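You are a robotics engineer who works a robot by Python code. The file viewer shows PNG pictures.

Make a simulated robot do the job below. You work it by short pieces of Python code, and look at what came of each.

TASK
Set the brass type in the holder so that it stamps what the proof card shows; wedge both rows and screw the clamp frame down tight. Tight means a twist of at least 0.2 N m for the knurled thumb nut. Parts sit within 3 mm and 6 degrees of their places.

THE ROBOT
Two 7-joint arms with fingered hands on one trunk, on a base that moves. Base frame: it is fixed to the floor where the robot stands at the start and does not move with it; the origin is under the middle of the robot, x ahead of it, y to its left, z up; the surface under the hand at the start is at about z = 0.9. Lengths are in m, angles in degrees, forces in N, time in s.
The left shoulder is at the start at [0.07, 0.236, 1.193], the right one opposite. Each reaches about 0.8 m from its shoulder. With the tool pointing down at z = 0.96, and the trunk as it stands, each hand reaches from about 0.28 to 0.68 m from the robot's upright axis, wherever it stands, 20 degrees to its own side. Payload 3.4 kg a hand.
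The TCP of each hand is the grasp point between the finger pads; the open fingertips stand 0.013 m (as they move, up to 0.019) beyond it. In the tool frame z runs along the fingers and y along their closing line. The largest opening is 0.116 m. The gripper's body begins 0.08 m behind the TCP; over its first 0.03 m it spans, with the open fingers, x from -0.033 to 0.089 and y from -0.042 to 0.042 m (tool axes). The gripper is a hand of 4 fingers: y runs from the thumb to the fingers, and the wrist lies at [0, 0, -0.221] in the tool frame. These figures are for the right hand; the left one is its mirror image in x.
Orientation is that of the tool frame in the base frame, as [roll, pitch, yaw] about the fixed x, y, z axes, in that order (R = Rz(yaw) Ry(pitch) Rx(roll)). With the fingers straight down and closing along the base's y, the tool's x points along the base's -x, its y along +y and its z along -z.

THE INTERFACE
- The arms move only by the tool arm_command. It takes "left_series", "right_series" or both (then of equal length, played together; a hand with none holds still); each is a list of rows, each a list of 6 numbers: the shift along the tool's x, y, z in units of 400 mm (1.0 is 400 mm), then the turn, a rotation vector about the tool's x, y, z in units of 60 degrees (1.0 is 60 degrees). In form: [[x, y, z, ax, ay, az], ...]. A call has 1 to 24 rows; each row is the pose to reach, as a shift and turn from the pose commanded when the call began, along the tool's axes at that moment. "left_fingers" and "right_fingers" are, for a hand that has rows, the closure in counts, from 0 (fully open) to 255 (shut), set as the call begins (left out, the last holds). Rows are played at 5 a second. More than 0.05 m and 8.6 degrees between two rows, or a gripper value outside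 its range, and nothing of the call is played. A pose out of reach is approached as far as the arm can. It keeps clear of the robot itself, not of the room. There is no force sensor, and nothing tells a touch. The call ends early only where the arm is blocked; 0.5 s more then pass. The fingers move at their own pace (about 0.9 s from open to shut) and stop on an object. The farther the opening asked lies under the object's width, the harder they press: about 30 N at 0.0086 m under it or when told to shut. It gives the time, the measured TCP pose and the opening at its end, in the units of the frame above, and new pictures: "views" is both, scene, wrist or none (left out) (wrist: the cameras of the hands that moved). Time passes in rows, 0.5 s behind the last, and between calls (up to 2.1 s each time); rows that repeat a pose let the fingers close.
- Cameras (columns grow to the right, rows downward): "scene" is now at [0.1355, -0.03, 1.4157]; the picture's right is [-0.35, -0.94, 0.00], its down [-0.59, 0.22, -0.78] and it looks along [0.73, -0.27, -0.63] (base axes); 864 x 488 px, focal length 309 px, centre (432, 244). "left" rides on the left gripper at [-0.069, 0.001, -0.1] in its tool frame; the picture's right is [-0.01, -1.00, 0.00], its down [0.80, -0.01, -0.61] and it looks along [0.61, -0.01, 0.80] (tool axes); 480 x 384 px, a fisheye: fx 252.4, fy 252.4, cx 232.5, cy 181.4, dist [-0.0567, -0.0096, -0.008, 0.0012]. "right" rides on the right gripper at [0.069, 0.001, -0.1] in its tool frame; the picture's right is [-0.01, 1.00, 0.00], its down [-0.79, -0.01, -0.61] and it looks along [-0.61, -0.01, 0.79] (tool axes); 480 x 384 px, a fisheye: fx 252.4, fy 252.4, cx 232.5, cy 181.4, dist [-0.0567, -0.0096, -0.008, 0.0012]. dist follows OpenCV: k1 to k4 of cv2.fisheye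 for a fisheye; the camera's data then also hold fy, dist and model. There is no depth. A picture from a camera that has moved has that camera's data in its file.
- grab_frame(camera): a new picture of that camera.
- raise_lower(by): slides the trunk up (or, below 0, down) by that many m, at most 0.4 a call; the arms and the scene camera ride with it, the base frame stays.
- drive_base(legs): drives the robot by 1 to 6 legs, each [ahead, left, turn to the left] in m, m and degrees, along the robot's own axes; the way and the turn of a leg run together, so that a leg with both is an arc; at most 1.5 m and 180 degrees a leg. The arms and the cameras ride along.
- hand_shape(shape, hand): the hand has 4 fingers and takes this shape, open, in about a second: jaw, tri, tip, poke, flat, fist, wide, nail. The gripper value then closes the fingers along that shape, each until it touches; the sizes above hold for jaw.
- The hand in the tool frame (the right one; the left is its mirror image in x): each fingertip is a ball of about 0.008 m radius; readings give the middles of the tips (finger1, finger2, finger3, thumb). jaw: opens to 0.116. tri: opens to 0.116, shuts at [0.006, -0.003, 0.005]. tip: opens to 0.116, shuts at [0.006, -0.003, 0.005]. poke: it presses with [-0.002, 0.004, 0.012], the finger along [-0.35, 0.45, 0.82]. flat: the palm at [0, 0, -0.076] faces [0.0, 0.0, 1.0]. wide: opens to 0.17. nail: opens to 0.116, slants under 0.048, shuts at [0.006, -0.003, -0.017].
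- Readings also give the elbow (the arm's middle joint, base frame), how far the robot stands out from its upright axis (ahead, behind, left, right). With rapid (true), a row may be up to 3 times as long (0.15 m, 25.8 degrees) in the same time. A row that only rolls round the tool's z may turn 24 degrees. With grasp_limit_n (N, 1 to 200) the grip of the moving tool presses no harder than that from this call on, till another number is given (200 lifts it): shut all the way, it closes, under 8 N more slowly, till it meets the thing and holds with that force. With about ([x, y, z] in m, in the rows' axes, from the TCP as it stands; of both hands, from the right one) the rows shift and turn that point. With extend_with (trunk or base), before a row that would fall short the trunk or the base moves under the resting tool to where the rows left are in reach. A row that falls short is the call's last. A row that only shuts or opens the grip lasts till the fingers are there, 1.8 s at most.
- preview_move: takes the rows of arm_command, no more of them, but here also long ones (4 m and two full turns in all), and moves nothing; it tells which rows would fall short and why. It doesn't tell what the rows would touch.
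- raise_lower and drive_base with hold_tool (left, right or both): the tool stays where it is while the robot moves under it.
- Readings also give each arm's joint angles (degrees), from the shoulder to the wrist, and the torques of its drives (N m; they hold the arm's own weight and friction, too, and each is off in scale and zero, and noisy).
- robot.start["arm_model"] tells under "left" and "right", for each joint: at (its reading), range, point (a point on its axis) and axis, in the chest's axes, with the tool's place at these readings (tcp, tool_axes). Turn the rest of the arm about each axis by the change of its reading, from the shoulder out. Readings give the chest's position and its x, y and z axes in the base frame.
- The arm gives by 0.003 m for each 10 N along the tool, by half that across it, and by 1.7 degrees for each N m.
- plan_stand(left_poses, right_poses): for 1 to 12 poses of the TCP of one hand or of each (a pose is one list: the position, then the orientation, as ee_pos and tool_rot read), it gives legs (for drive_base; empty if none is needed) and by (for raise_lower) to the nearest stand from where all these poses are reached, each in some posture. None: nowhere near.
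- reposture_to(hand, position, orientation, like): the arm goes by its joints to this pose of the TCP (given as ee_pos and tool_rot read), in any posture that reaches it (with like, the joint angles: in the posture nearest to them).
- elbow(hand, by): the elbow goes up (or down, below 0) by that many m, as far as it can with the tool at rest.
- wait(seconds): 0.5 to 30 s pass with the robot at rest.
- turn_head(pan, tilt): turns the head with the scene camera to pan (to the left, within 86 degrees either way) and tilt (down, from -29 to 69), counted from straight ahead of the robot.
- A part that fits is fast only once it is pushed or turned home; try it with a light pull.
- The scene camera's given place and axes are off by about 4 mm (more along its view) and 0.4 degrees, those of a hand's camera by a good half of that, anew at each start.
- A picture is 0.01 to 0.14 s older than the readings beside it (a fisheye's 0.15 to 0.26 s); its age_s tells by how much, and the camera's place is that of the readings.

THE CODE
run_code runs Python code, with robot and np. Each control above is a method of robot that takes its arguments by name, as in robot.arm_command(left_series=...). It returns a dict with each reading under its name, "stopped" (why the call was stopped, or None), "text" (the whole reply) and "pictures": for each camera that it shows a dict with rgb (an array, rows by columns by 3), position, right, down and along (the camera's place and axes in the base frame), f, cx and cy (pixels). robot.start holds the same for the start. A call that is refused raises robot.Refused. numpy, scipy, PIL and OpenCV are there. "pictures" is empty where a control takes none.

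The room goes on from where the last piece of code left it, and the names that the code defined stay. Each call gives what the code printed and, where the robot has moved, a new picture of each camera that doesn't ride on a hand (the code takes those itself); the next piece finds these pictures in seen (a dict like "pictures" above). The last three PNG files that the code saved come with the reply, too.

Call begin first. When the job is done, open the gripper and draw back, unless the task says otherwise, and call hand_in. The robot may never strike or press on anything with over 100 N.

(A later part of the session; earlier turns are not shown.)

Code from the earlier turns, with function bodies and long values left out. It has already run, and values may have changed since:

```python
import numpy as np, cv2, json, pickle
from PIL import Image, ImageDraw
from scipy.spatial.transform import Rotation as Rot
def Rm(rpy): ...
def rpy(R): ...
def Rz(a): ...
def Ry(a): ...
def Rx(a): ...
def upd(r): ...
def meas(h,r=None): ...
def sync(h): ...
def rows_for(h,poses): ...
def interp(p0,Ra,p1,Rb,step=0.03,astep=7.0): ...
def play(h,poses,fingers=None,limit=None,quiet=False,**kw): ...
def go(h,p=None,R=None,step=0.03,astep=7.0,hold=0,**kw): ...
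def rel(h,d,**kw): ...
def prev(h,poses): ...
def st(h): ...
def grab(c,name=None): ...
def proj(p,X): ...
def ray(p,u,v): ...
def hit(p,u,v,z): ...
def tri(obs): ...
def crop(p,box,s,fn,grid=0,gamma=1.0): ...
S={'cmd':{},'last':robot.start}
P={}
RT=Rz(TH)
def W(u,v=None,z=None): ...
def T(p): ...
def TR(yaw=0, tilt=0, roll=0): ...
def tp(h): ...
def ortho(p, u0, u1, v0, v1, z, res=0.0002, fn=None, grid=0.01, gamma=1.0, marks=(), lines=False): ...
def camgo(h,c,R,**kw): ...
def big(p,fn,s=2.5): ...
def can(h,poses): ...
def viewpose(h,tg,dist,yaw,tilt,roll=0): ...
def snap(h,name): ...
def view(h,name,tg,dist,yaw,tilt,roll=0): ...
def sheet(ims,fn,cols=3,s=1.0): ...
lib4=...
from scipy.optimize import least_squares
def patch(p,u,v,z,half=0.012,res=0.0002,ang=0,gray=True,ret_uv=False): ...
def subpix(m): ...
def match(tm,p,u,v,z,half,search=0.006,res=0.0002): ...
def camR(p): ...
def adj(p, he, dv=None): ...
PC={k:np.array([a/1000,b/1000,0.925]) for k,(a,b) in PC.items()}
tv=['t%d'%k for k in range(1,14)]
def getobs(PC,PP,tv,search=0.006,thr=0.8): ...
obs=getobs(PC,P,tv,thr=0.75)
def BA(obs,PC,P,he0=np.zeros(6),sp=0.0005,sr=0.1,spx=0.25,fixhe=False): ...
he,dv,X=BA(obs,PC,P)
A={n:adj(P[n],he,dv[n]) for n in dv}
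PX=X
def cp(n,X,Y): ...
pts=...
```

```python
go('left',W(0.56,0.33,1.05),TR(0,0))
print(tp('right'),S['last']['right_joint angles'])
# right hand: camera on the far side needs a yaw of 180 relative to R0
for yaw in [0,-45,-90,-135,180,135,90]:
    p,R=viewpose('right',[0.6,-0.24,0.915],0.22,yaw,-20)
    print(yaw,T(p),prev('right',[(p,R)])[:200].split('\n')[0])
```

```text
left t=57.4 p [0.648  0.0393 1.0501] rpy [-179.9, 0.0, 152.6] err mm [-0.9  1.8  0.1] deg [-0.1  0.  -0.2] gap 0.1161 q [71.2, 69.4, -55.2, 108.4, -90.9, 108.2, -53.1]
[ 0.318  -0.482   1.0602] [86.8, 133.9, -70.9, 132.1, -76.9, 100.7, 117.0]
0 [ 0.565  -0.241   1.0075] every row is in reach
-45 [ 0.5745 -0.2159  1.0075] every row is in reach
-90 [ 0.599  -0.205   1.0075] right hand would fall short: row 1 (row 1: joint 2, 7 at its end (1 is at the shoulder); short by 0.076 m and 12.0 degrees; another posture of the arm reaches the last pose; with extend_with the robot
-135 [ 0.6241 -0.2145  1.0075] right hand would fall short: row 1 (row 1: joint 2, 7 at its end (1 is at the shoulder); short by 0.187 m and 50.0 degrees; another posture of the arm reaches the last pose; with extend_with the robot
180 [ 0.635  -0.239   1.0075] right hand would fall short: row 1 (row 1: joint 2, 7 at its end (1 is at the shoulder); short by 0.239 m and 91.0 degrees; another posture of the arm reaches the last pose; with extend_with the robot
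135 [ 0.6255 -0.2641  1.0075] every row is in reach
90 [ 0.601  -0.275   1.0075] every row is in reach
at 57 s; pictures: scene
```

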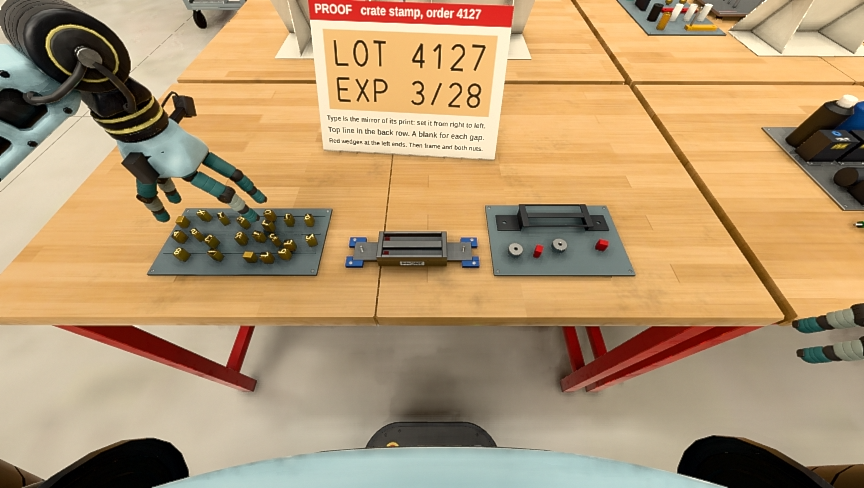

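```python
go('right',W(0.52,-0.3,1.05),TR(0,0))
tg=[0.6,-0.235,0.915]
for n,a in dict(p1=(0.21,0,0),p2=(0.21,0,20),p3=(0.21,45,-10),p4=(0.2,90,-20),p5=(0.21,135,-10),p6=(0.21,180,0),p7=(0.19,180,-20),p8=(0.185,180,-37.4)).items():
    view('right',n,tg,*a)
sheet([P['p%d'%k] for k in range(1,9) if 'p%d'%k in P],'a.png',cols=3)
```

```text
right t=60.7 p [ 0.3245 -0.5047  1.0493] rpy [180.0, 0.2, 152.6] err mm [-0.9 -0.2 -0.7] deg [-0.1 -0.2 -0.2] gap 0.1161 q [77.5, 73.4, -63.6, 119.8, -86.1, 104.0, 136.1]
right t=62.2 p [ 0.3742 -0.4581  0.9813] rpy [-179.9, -0.1, 152.9] err mm [ 0.4 -0.7 -0.7] deg [-0.   0.1  0.1] gap 0.1161 q [71.7, 61.1, -69.5, 117.6, -95.9, 97.9, 144.2]
right t=63.4 p [ 0.356  -0.4487  0.9573] rpy [179.9, 20.0, 152.8] err mm [-0.5 -0.1 -0.6] deg [ 0.1 -0.   0. ] gap 0.1161 q [63.9, 75.0, -71.8, 139.2, -117.7, 81.2, 154.2]
right t=65.6 p [ 0.3828 -0.4983  0.9908] rpy [179.9, -10.1, -162.1] err mm [ 0.  -0.  -0.3] deg [0.1 0.1 0.1] gap 0.1161 q [78.9, 54.6, -74.7, 103.4, -94.3, 107.4, 92.5]
right t=67.5 p [ 0.4136 -0.5091  0.9879] rpy [179.7, -20.0, -117.2] err mm [-0.2  0.5 -0.5] deg [ 0.1  0.3 -0.1] gap 0.1161 q [87.4, 46.9, -88.0, 101.1, -103.8, 106.5, 52.2]
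right t=69.5 p [ 0.4408 -0.5271  0.9908] rpy [180.0, -10.0, -72.0] err mm [-0.4 -0.4 -0.3] deg [-0.   0.   0.2] gap 0.1161 q [86.8, 53.7, -85.1, 100.7, -101.5, 92.8, 1.0]
right t=71.6 p [ 0.4797 -0.5095  0.9812] rpy [179.8, 0.0, -27.4] err mm [ 1.  -0.4 -0.8] deg [-0.2  0.1 -0.2] gap 0.1161 q [85.7, 44.1, -84.0, 84.6, -93.5, 92.7, -49.9]
right t=72.9 p [ 0.4496 -0.4955  0.9775] rpy [-180.0, -19.9, -27.5] err mm [-0.3 -1.2 -1.3] deg [ 0.   0.1 -0.3] gap 0.1161 q [84.9, 61.1, -87.0, 115.1, -109.4, 78.0, -34.2]
right t=74.1 p [ 0.4315 -0.4855  0.9781] rpy [179.8, -37.3, -26.9] err mm [-0.3 -0.5 -0.6] deg [-0.1  0.2  0.2] gap 0.1161 q [79.8, 71.5, -89.6, 133.2, -133.7, 69.6, -20.6]
at 74 s; pictures: scene, a.png
```

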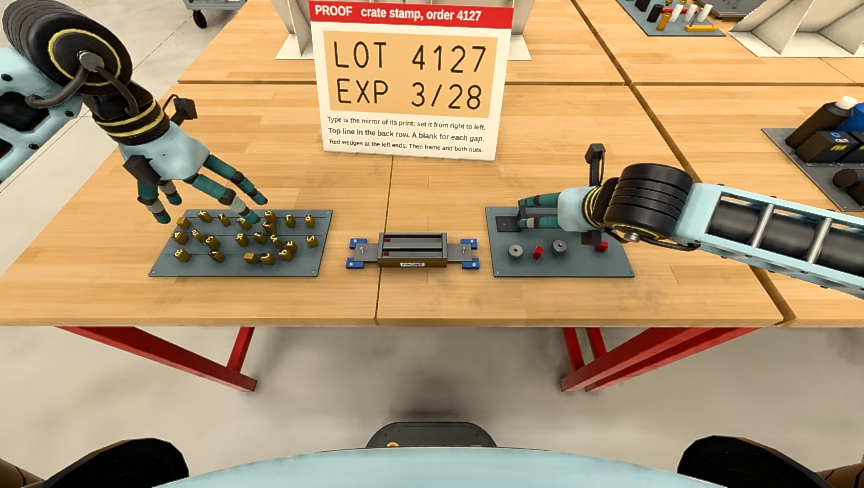

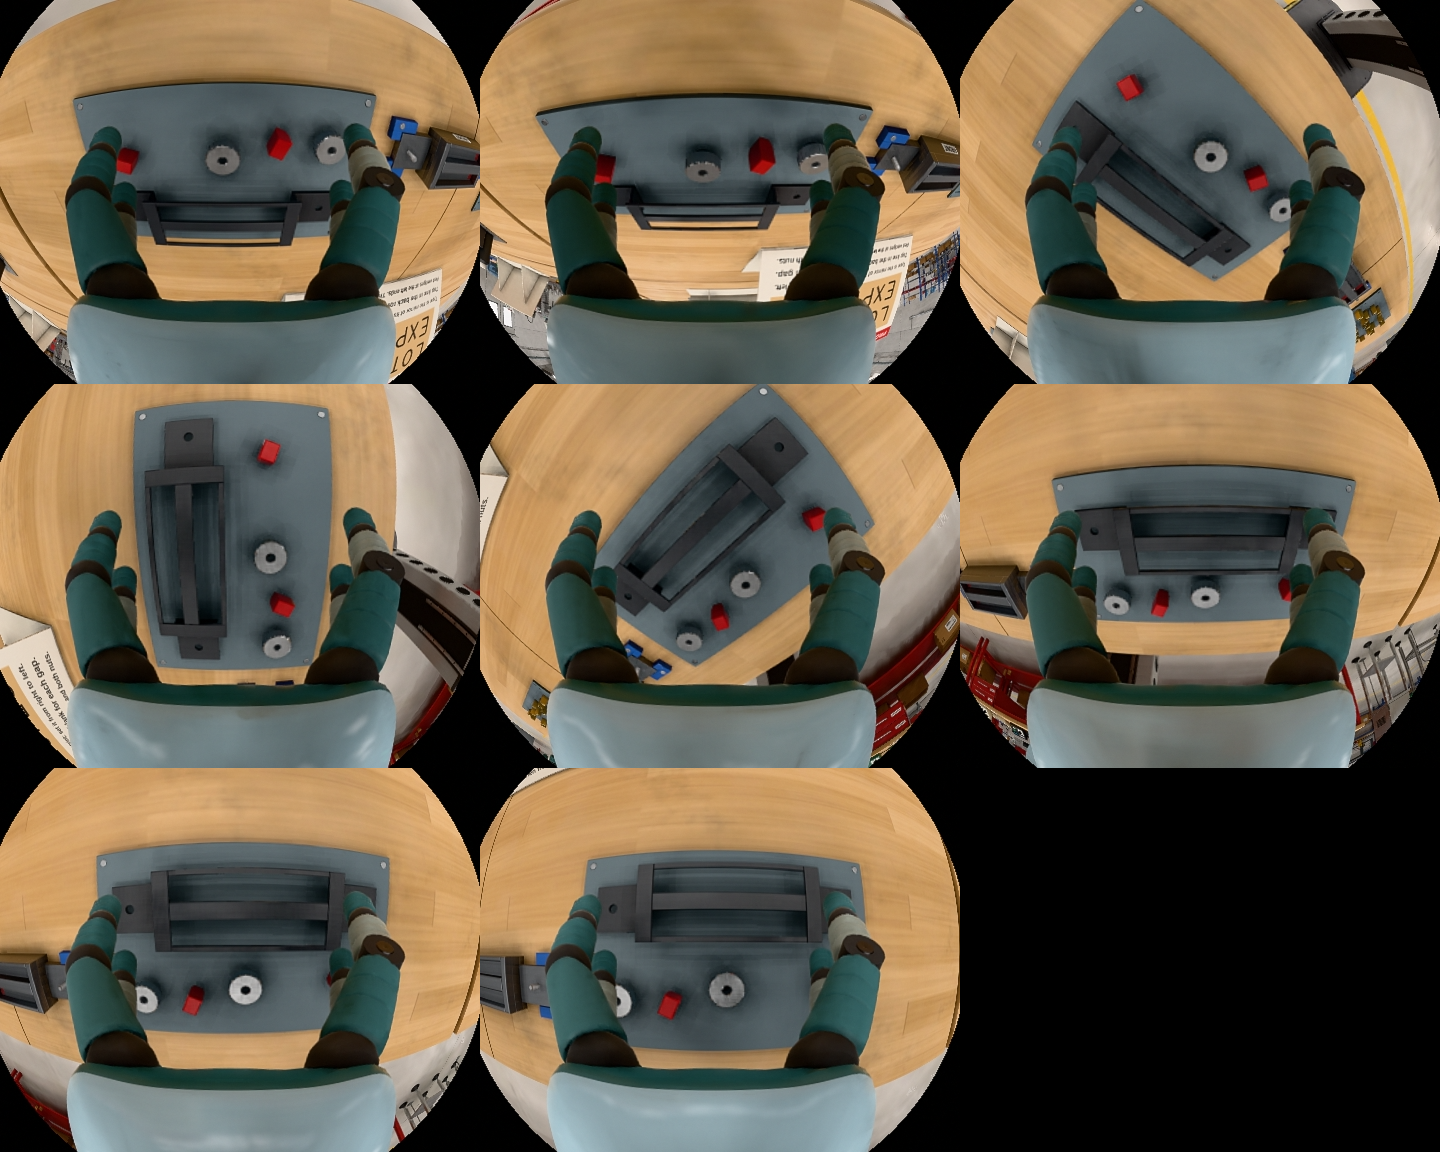

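```python
def around(p,X,half,s,gamma=0.8):
    c=proj(p,W(X))[0]
    M=np.array([[1/s,0,c[0]-half+.5/s],[0,1/s,c[1]-half+.5/s]])
    a=cv2.warpAffine(p['rgb'],M,(int(2*half*s),int(2*half*s)),flags=cv2.INTER_CUBIC|cv2.WARP_INVERSE_MAP)
    return Image.fromarray((255*(a/255.)**gamma).astype(np.uint8))
w1,e=tri([(P['p1'],279,144),(P['p4'],283,220),(P['p8'],190,237)]);print(T(w1),e)
w2,e=tri([(P['p3'],170,88),(P['p4'],269,68),(P['p1'],127,161)]);print(T(w2),e)
sheet([around(P['p%d'%k],T(w1),24,7) for k in range(1,9)]+[around(P['p%d'%k],T(w2),24,7) for k in (1,3,4,5)],'a.png',cols=4)
crop(P['p6'],(100,100,400,250),4.8,'b.png',gamma=0.55,grid=10)
crop(P['p5'],(110,20,340,280),4.2,'c.png',gamma=0.55,grid=10)
print(S['last']['text'])
```

```text
[ 0.5597 -0.2026  0.9203] [array([-1.6, -0.6]), array([-0.3,  0.9]), array([-0.6,  0.1])]
[ 0.5751 -0.3241  0.9188] [array([ 1.5, -2. ]), array([-1.9,  1.8]), array([-1.5,  0.9])]
clock: 74.1
left_ee_pos: [0.6484, 0.0401, 1.051]
left_tool_rot: [-180.0, -0.1, 152.6]
left_finger_gap: 0.1161
left_shape: jaw
left_fingertips: [[-0.0197, 0.0661, 0.0046], [0.0187, 0.066, 0.0048], [0.019, -0.0654, 0.0058], [-0.0189, -0.0662, 0.0056]]
left_joint angles: [70.8, 69.7, -55.3, 108.8, -91.0, 107.7, -53.1]
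left_joint torques: [6.54, 1.79, 5.72, 0.89, 0.08, -0.06, 0.05]
left_elbow: [0.4935, 0.2897, 1.182]
right_ee_pos: [0.4315, -0.4855, 0.9781]
right_tool_rot: [179.8, -37.3, -26.9]
right_finger_gap: 0.1161
right_shape: jaw
right_fingertips: [[0.0187, 0.066, 0.0049], [-0.0193, 0.0656, 0.0048], [-0.019, -0.0663, 0.0047], [0.0182, -0.0658, 0.0064]]
right_joint angles: [79.8, 71.5, -89.6, 133.2, -133.7, 69.6, -20.6]
right_joint torques: [7.44, 1.88, 5.73, 0.99, -0.5, -0.2, 0.02]
right_elbow: [0.0411, -0.571, 1.1808]
right joints allow a turn about the tool's z of: [200.0, -170.0]
trunk travel left (down, up): [-0.711, 0.229]
robot x, y, heading: [0.1087, -0.0556, -27.5]
stands out: [0.532, 0.263, 0.556, 0.548]
chest position: [0.1103, -0.0562, 1.2019]
chest axes: [[0.8877, -0.4604, -0.0023], [0.4604, 0.8877, -0.0002], [0.0022, -0.0009, 1.0]]
head pan, tilt: [0.1, 55.1]
at 74 s; pictures: a.png, b.png, c.png
```

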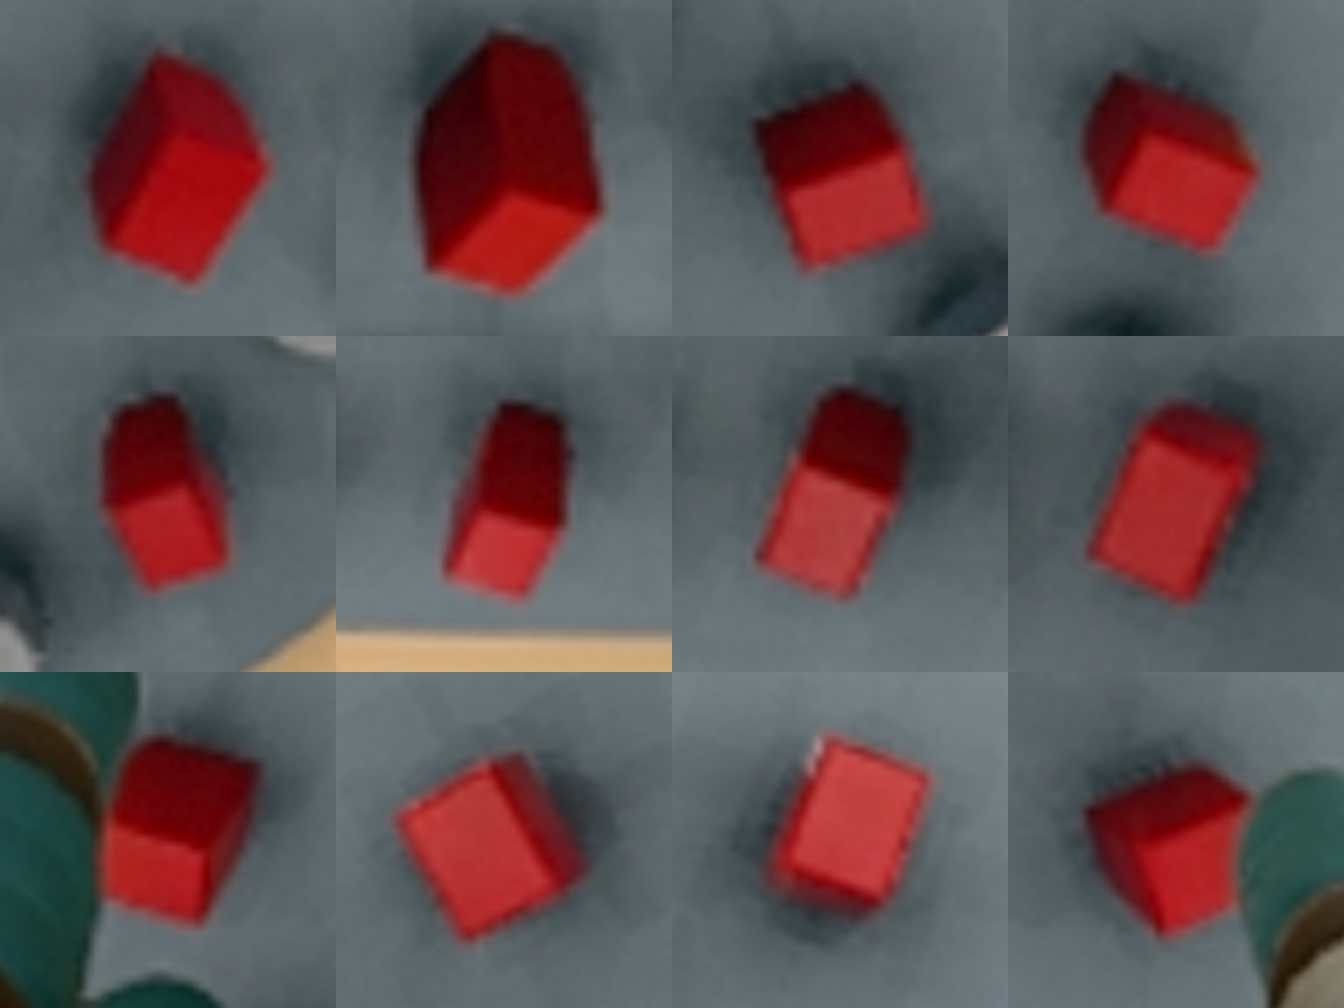

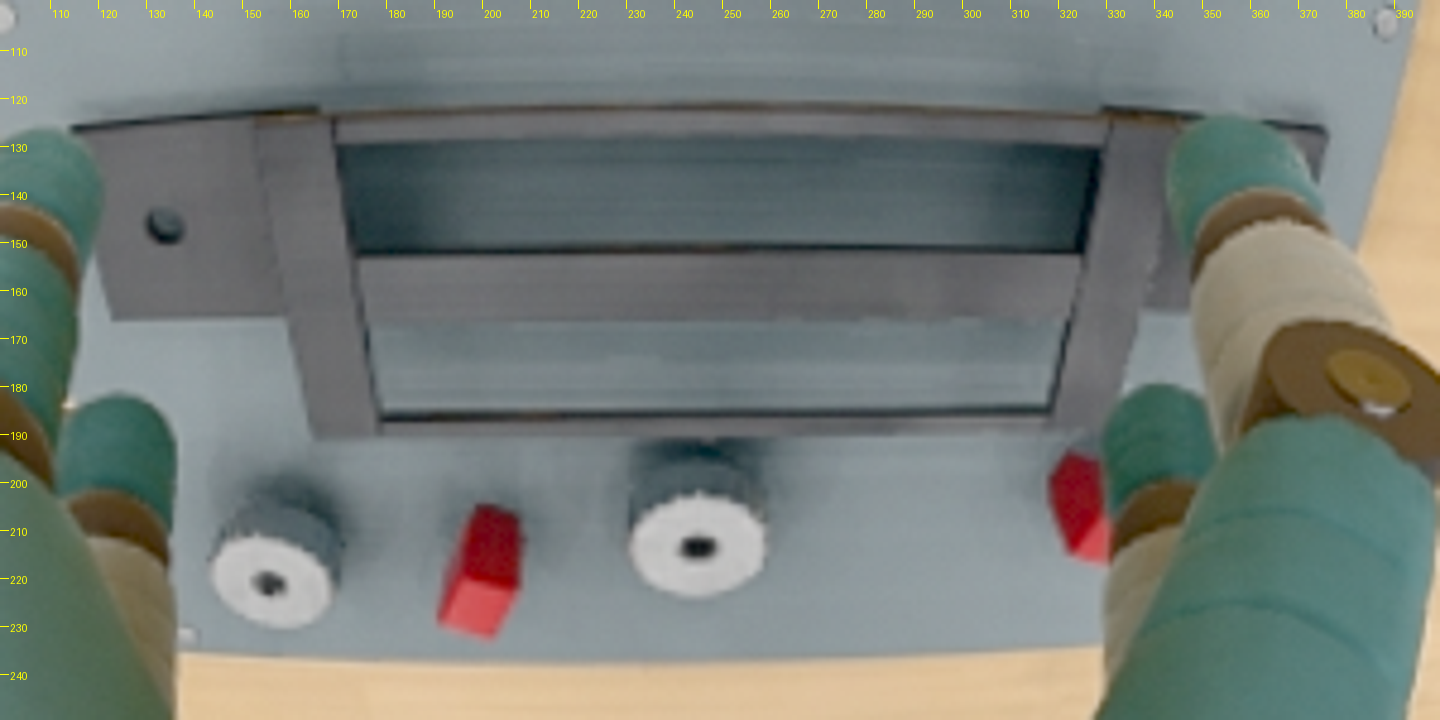

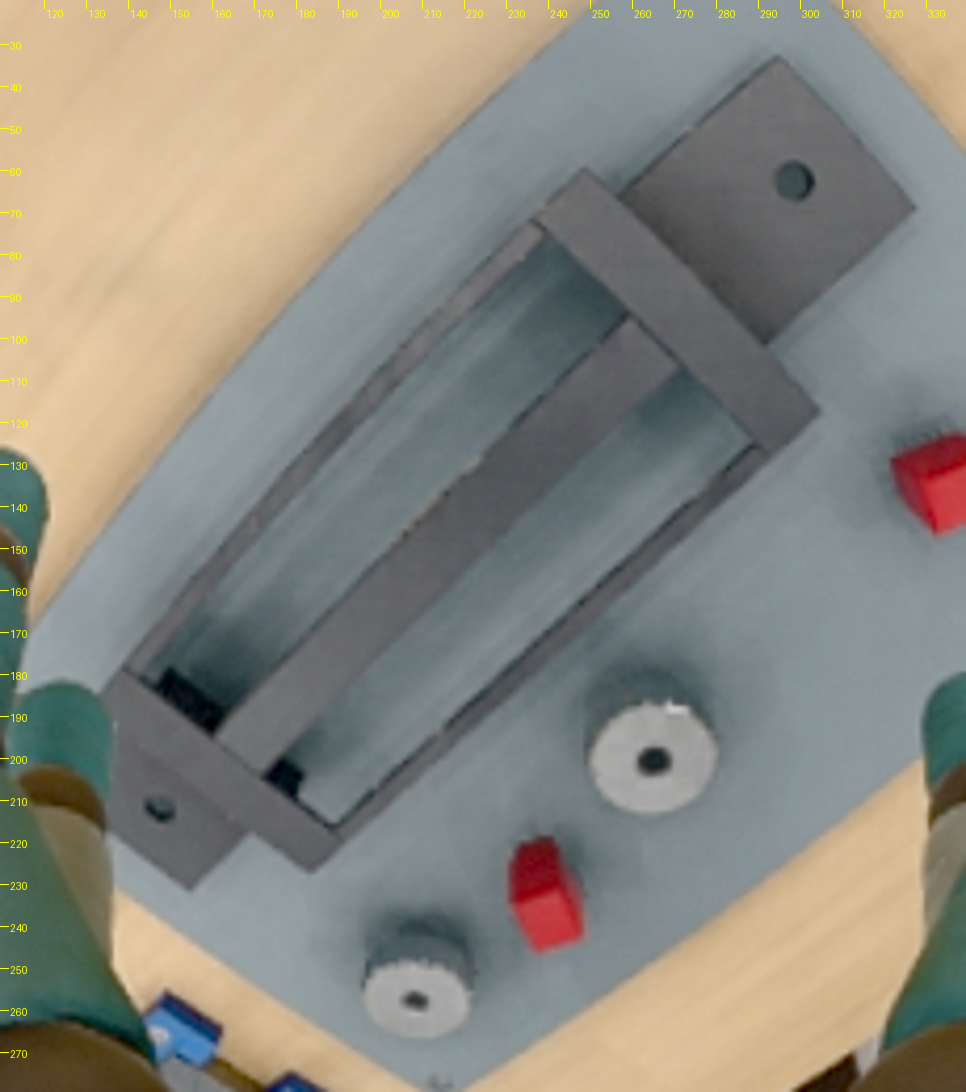

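```python
go('right',W(0.55,-0.28,1.05),TR(180,0))
go('left',W(0.55,0.15,1.03),TR(-90,0))
def fing(h,c,limit=None,n=1,quiet=True):
    r=play(h,[S['cmd'][h]]*n,fingers=c,limit=limit,quiet=True)
    if not quiet: print(c,r[h+'_finger_gap'],(np.array(r[h+'_fingertips'])*1e3).round(1).tolist())
    return r
r=upd(robot.hand_shape(shape='tip',hand='left'));print(r['left_fingertips'])
ims=[]
for c in [0,100,160,190,210,230,255]:
    fing('left',c,quiet=False,n=2)
    if c in (160,210,255):
        ims.append(grab('left')); ims.append(crop(grab('scene'),(290,120,450,248),3,None))
sheet(ims,'a.png',cols=2)
```

```text
right t=75.8 p [ 0.3618 -0.5015  1.0494] rpy [-179.9, -0.2, -27.4] err mm [ 0.6 -1.1 -0.6] deg [-0.  -0.2 -0.2] gap 0.1161 q [91.7, 67.0, -79.5, 113.3, -84.7, 100.5, -43.2]
left t=78.9 p [ 0.5567 -0.1163  1.0293] rpy [-179.9, 0.0, 62.9] err mm [-1.   1.7 -0.7] deg [0.  0.1 0.1] gap 0.1161 q [81.5, 45.7, -72.2, 113.0, -91.0, 103.1, -113.5]
[[-0.0197, 0.0661, 0.0046], [0.0187, 0.066, 0.0048], [0.019, -0.0654, 0.0058], [-0.0189, -0.0662, 0.0056]]
0 0.1161 [[-19.7, 66.1, 4.6], [18.7, 66.0, 4.8], [19.0, -65.4, 5.8], [-18.9, -66.2, 5.6]]
100 0.0698 [[-18.8, 42.4, 4.1], [17.7, 43.3, 4.1], [19.4, -42.9, 3.8], [-18.5, -43.2, 5.2]]
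160 0.0428 [[-18.5, 29.7, 3.6], [18.0, 28.9, 4.2], [19.0, -29.5, 3.3], [-19.7, -28.6, 4.6]]
190 0.0285 [[-19.3, 20.7, 4.4], [19.3, 20.9, 4.6], [19.2, -22.2, 4.0], [-19.1, -22.6, 5.5]]
210 0.0199 [[-19.0, 17.2, 4.4], [19.5, 16.8, 3.8], [19.7, -17.0, 3.6], [-19.5, -18.1, 3.4]]
230 0.0119 [[-19.6, 12.9, 4.7], [19.2, 12.8, 4.9], [19.3, -13.0, 5.4], [-19.0, -14.2, 4.6]]
255 0.0 [[-19.2, 5.3, 4.8], [19.0, 4.5, 4.1], [19.2, -3.5, 3.7], [-19.2, -4.1, 3.4]]
at 88 s; pictures: scene, a.png
```

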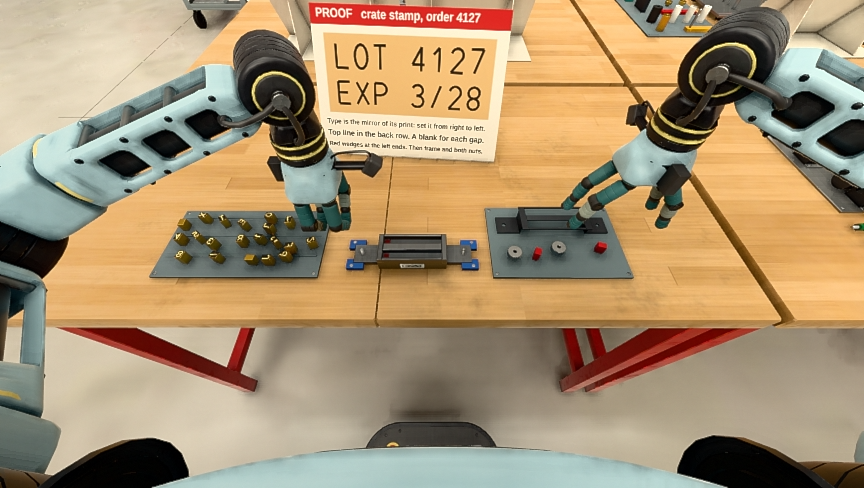

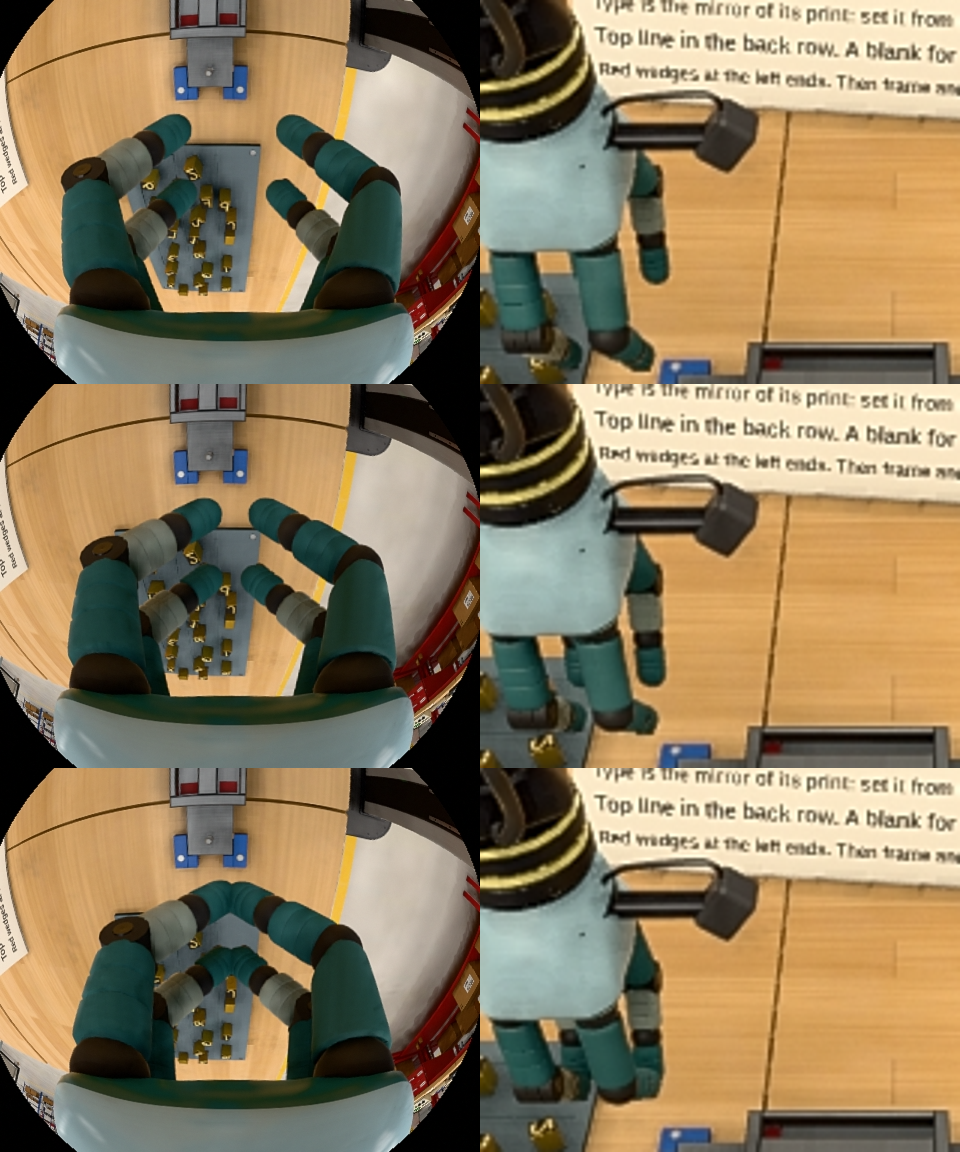

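```python
p,R=W(0.55,0.04,1.02),TR(90,45)
print(prev('right',[(W(0.55,-0.1,1.04),R),(p,R)]))
go('right',W(0.55,-0.1,1.04),R)
go('right',p,R)
ims=[]
for sh in ['tip','nail','jaw']:
    r=upd(robot.hand_shape(shape=sh,hand='left'));print(sh)
    for c in [150,190,215]:
        fing('left',c,quiet=False,n=2)
        ims.append(grab('right','f_%s_%d'%(sh,c))); grab('left','fl_%s_%d'%(sh,c))
sheet(ims,'a.png',cols=3)
sheet([P['fl_%s_%d'%(sh,c)] for sh in ['tip','nail','jaw'] for c in [150,190,215]],'b.png',cols=3)
```

```text
every row is in reach
right fingertips at the last pose, as now bent (base frame): [[0.444, -0.195, 1.003], [0.456, -0.171, 1.029], [0.574, -0.231, 1.029], [0.561, -0.255, 1.003]]
right t=91.4 p [ 0.4445 -0.3425  1.0406] rpy [179.7, 45.3, -117.2] err mm [ 1.  -2.2  0.6] deg [0.4 0.1 0.2] gap 0.1161 q [79.2, 64.4, -79.6, 115.1, -61.7, 59.4, 41.4]
right t=92.9 p [ 0.5078 -0.2152  1.0199] rpy [-179.9, 44.9, -117.2] err mm [ 0.3  0.6 -0.1] deg [-0.1 -0.  -0.1] gap 0.1161 q [82.9, 40.1, -87.5, 110.3, -77.1, 48.3, 62.6]
tip
150 0.0477 [[-18.9, 30.5, 4.5], [18.9, 32.0, 4.9], [18.6, -30.5, 3.2], [-19.2, -32.2, 3.7]]
190 0.0294 [[-19.5, 21.6, 4.5], [19.2, 21.9, 3.6], [18.6, -22.3, 4.3], [-18.4, -21.8, 4.2]]
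215 0.0178 [[-18.8, 16.7, 3.9], [19.0, 16.3, 4.3], [18.1, -16.5, 3.9], [-19.1, -15.7, 3.8]]
nail
150 0.048 [[-18.7, 28.2, -11.9], [18.8, 28.9, -12.8], [19.1, -29.1, -13.0], [-19.3, -27.5, -13.9]]
190 0.0292 [[-18.9, 22.6, -16.4], [18.2, 22.2, -18.3], [18.8, -21.3, -16.9], [-19.2, -23.5, -17.2]]
215 0.0186 [[-19.5, 17.0, -17.1], [19.6, 17.0, -17.7], [19.6, -17.5, -17.7], [-19.4, -16.8, -17.3]]
jaw
150 0.0475 [[-19.3, 30.4, 3.9], [19.6, 31.0, 3.1], [18.5, -30.6, 3.1], [-18.4, -32.0, 3.7]]
190 0.0295 [[-19.1, 22.2, 4.1], [19.1, 22.2, 4.5], [18.4, -22.0, 3.5], [-18.7, -23.6, 4.6]]
215 0.017 [[-18.4, 15.6, 4.7], [18.8, 15.7, 4.9], [18.9, -17.5, 5.2], [-19.3, -16.5, 5.3]]
at 109 s; pictures: scene, a.png, b.png
```

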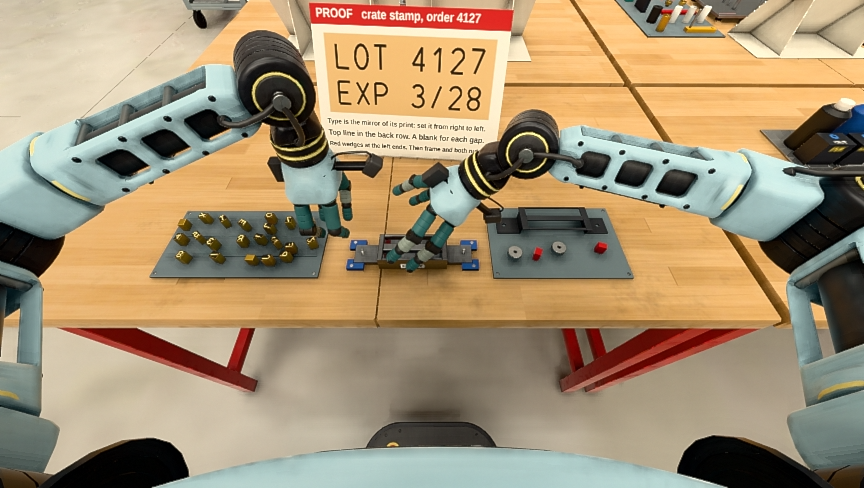

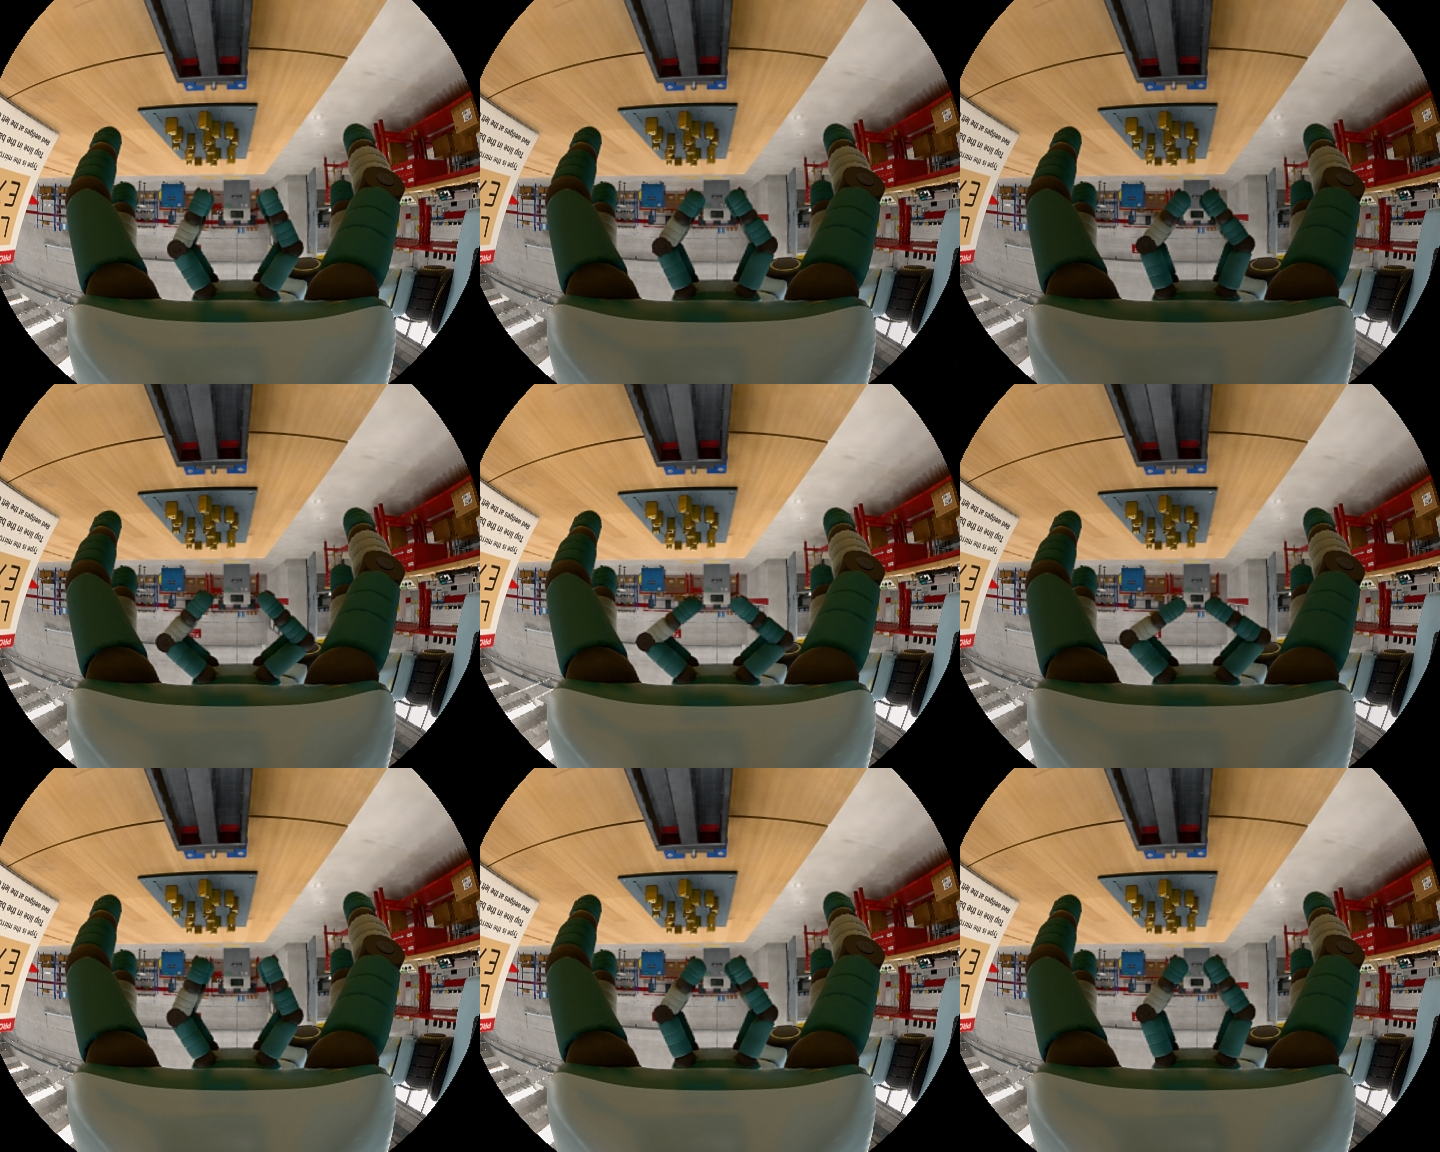

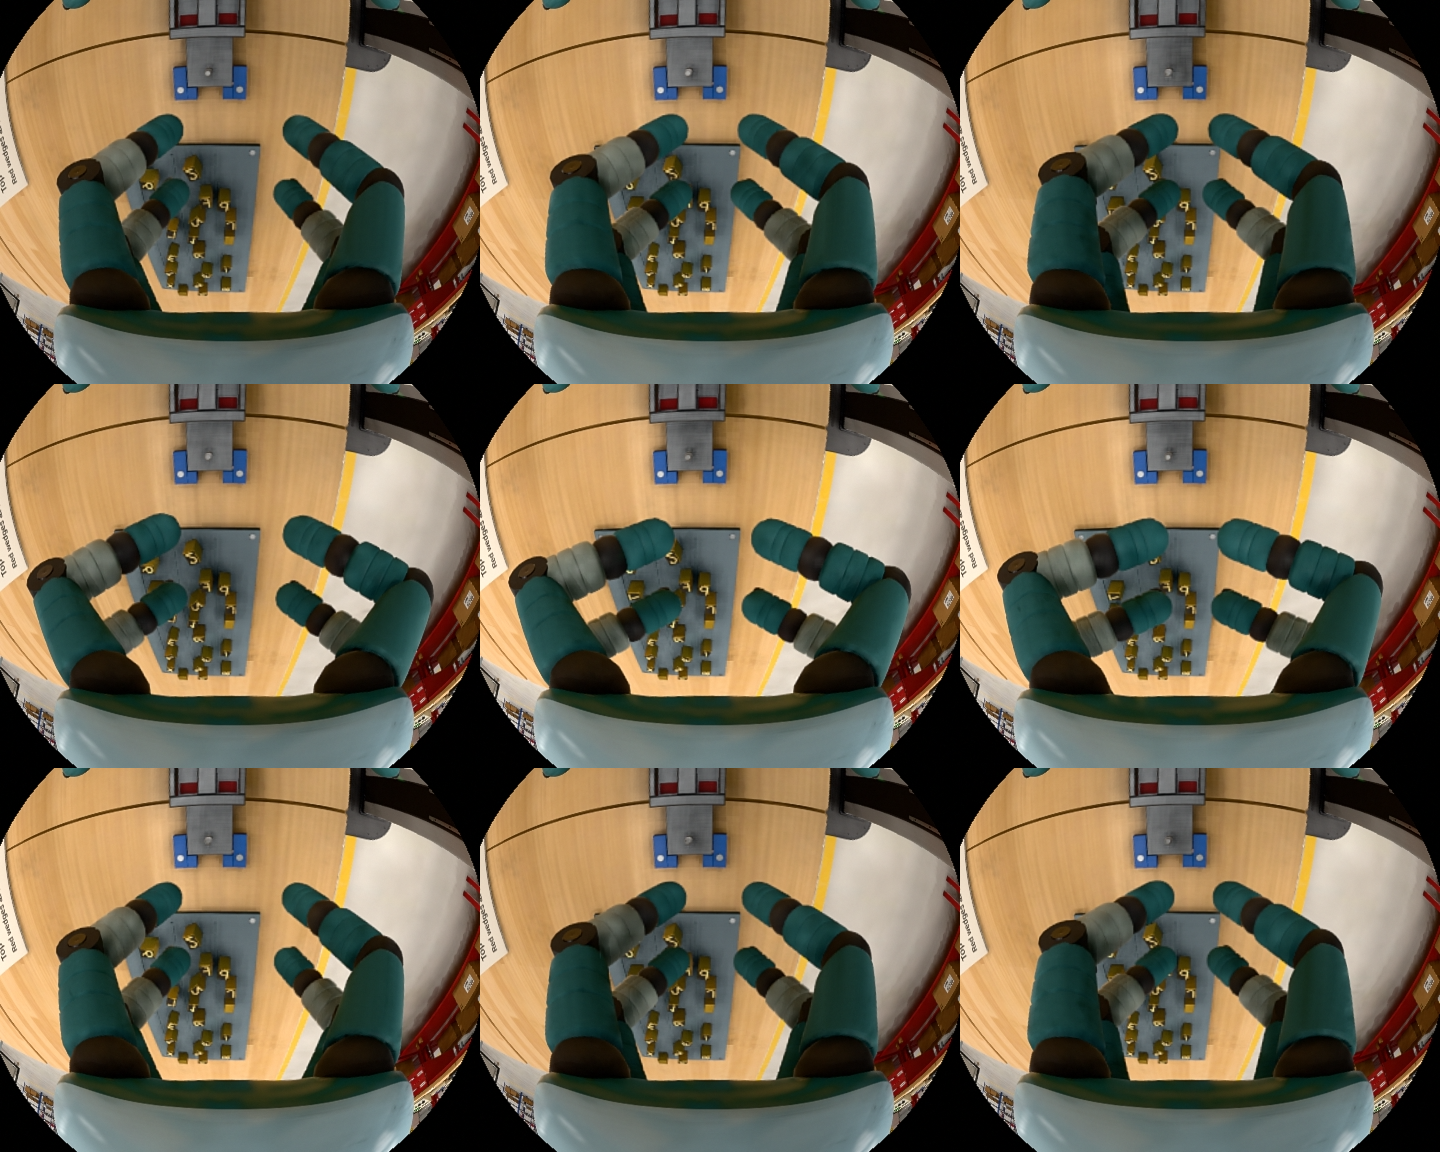

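```python
go('right',W(0.55,-0.1,1.04)); go('right',W(0.55,-0.28,1.05),TR(90,0))
ANG={'7':0,'6':0,'L':-103,'1':74,'2a':45,'2b':112,'P':-97,'O':83,'E':60,'T':35,'X':80,'4':175,'3':-13,'8':-10,'/':72,'b1':87,'b2':2,'F':-90,'J':90,'R':0,'5':45}
PX['b1']=np.array([0.549,0.333,0.925]);PX['b2']=np.array([0.635,0.494,0.925])
def handmask(p):
    a=p['rgb'].astype(int)
    m=np.zeros(a.shape[:2],np.uint8)
    cv2.fillPoly(m,[np.array([(40,384),(45,170),(85,112),(122,115),(135,180),(135,260),(165,305),(300,305),(328,250),(328,180),(345,112),(380,115),(420,180),(425,384)])],1)
    return m
HM=handmask(P['t1'])
def okview(p,X,half=0.011):
    uv=proj(p,[W(np.array(X)+[a,b,0]) for a in(-half,0,half) for b in(-half,0,half)])
    if (uv[:,0]<5).any() or (uv[:,0]>474).any() or (uv[:,1]<3).any() or (uv[:,1]>380).any(): return False
    return not HM[uv[:,1].astype(int),uv[:,0].astype(int)].any()
ims=[]
for k in PX:
    vs=[n for n in tv if okview(A[n],PX[k])]
    d=[np.linalg.norm(T(A[n]['position'])-PX[k]) for n in vs]
    vs=[vs[i] for i in np.argsort(d)[:5]]
    a=np.mean([patch(A[n],*PX[k],half=0.012,res=0.0001,ang=ANG[k],gray=False).astype(float) for n in vs],0)
    im=Image.fromarray(a.astype(np.uint8));dd=ImageDraw.Draw(im);dd.text((3,3),k+' %d'%len(vs));dd.rectangle([60,40,180,200],outline=(255,0,255))
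    ims.append(im)
sheet(ims,'a.png',cols=6)
```

```text
right t=110.5 p [ 0.4431 -0.3397  1.0412] rpy [-179.8, 45.2, -117.2] err mm [-0.4  0.6  1.2] deg [ 0.1 -0.2 -0.1] gap 0.1161 q [79.3, 64.6, -79.7, 115.7, -62.3, 58.8, 42.0]
right t=112.5 p [ 0.3614 -0.5007  1.0492] rpy [-179.9, 0.2, -117.2] err mm [ 0.2 -0.3 -0.8] deg [ 0.1 -0.2 -0. ] gap 0.1161 q [95.4, 67.2, -84.5, 113.3, -83.9, 98.4, 46.5]
at 113 s; pictures: scene, a.png
```

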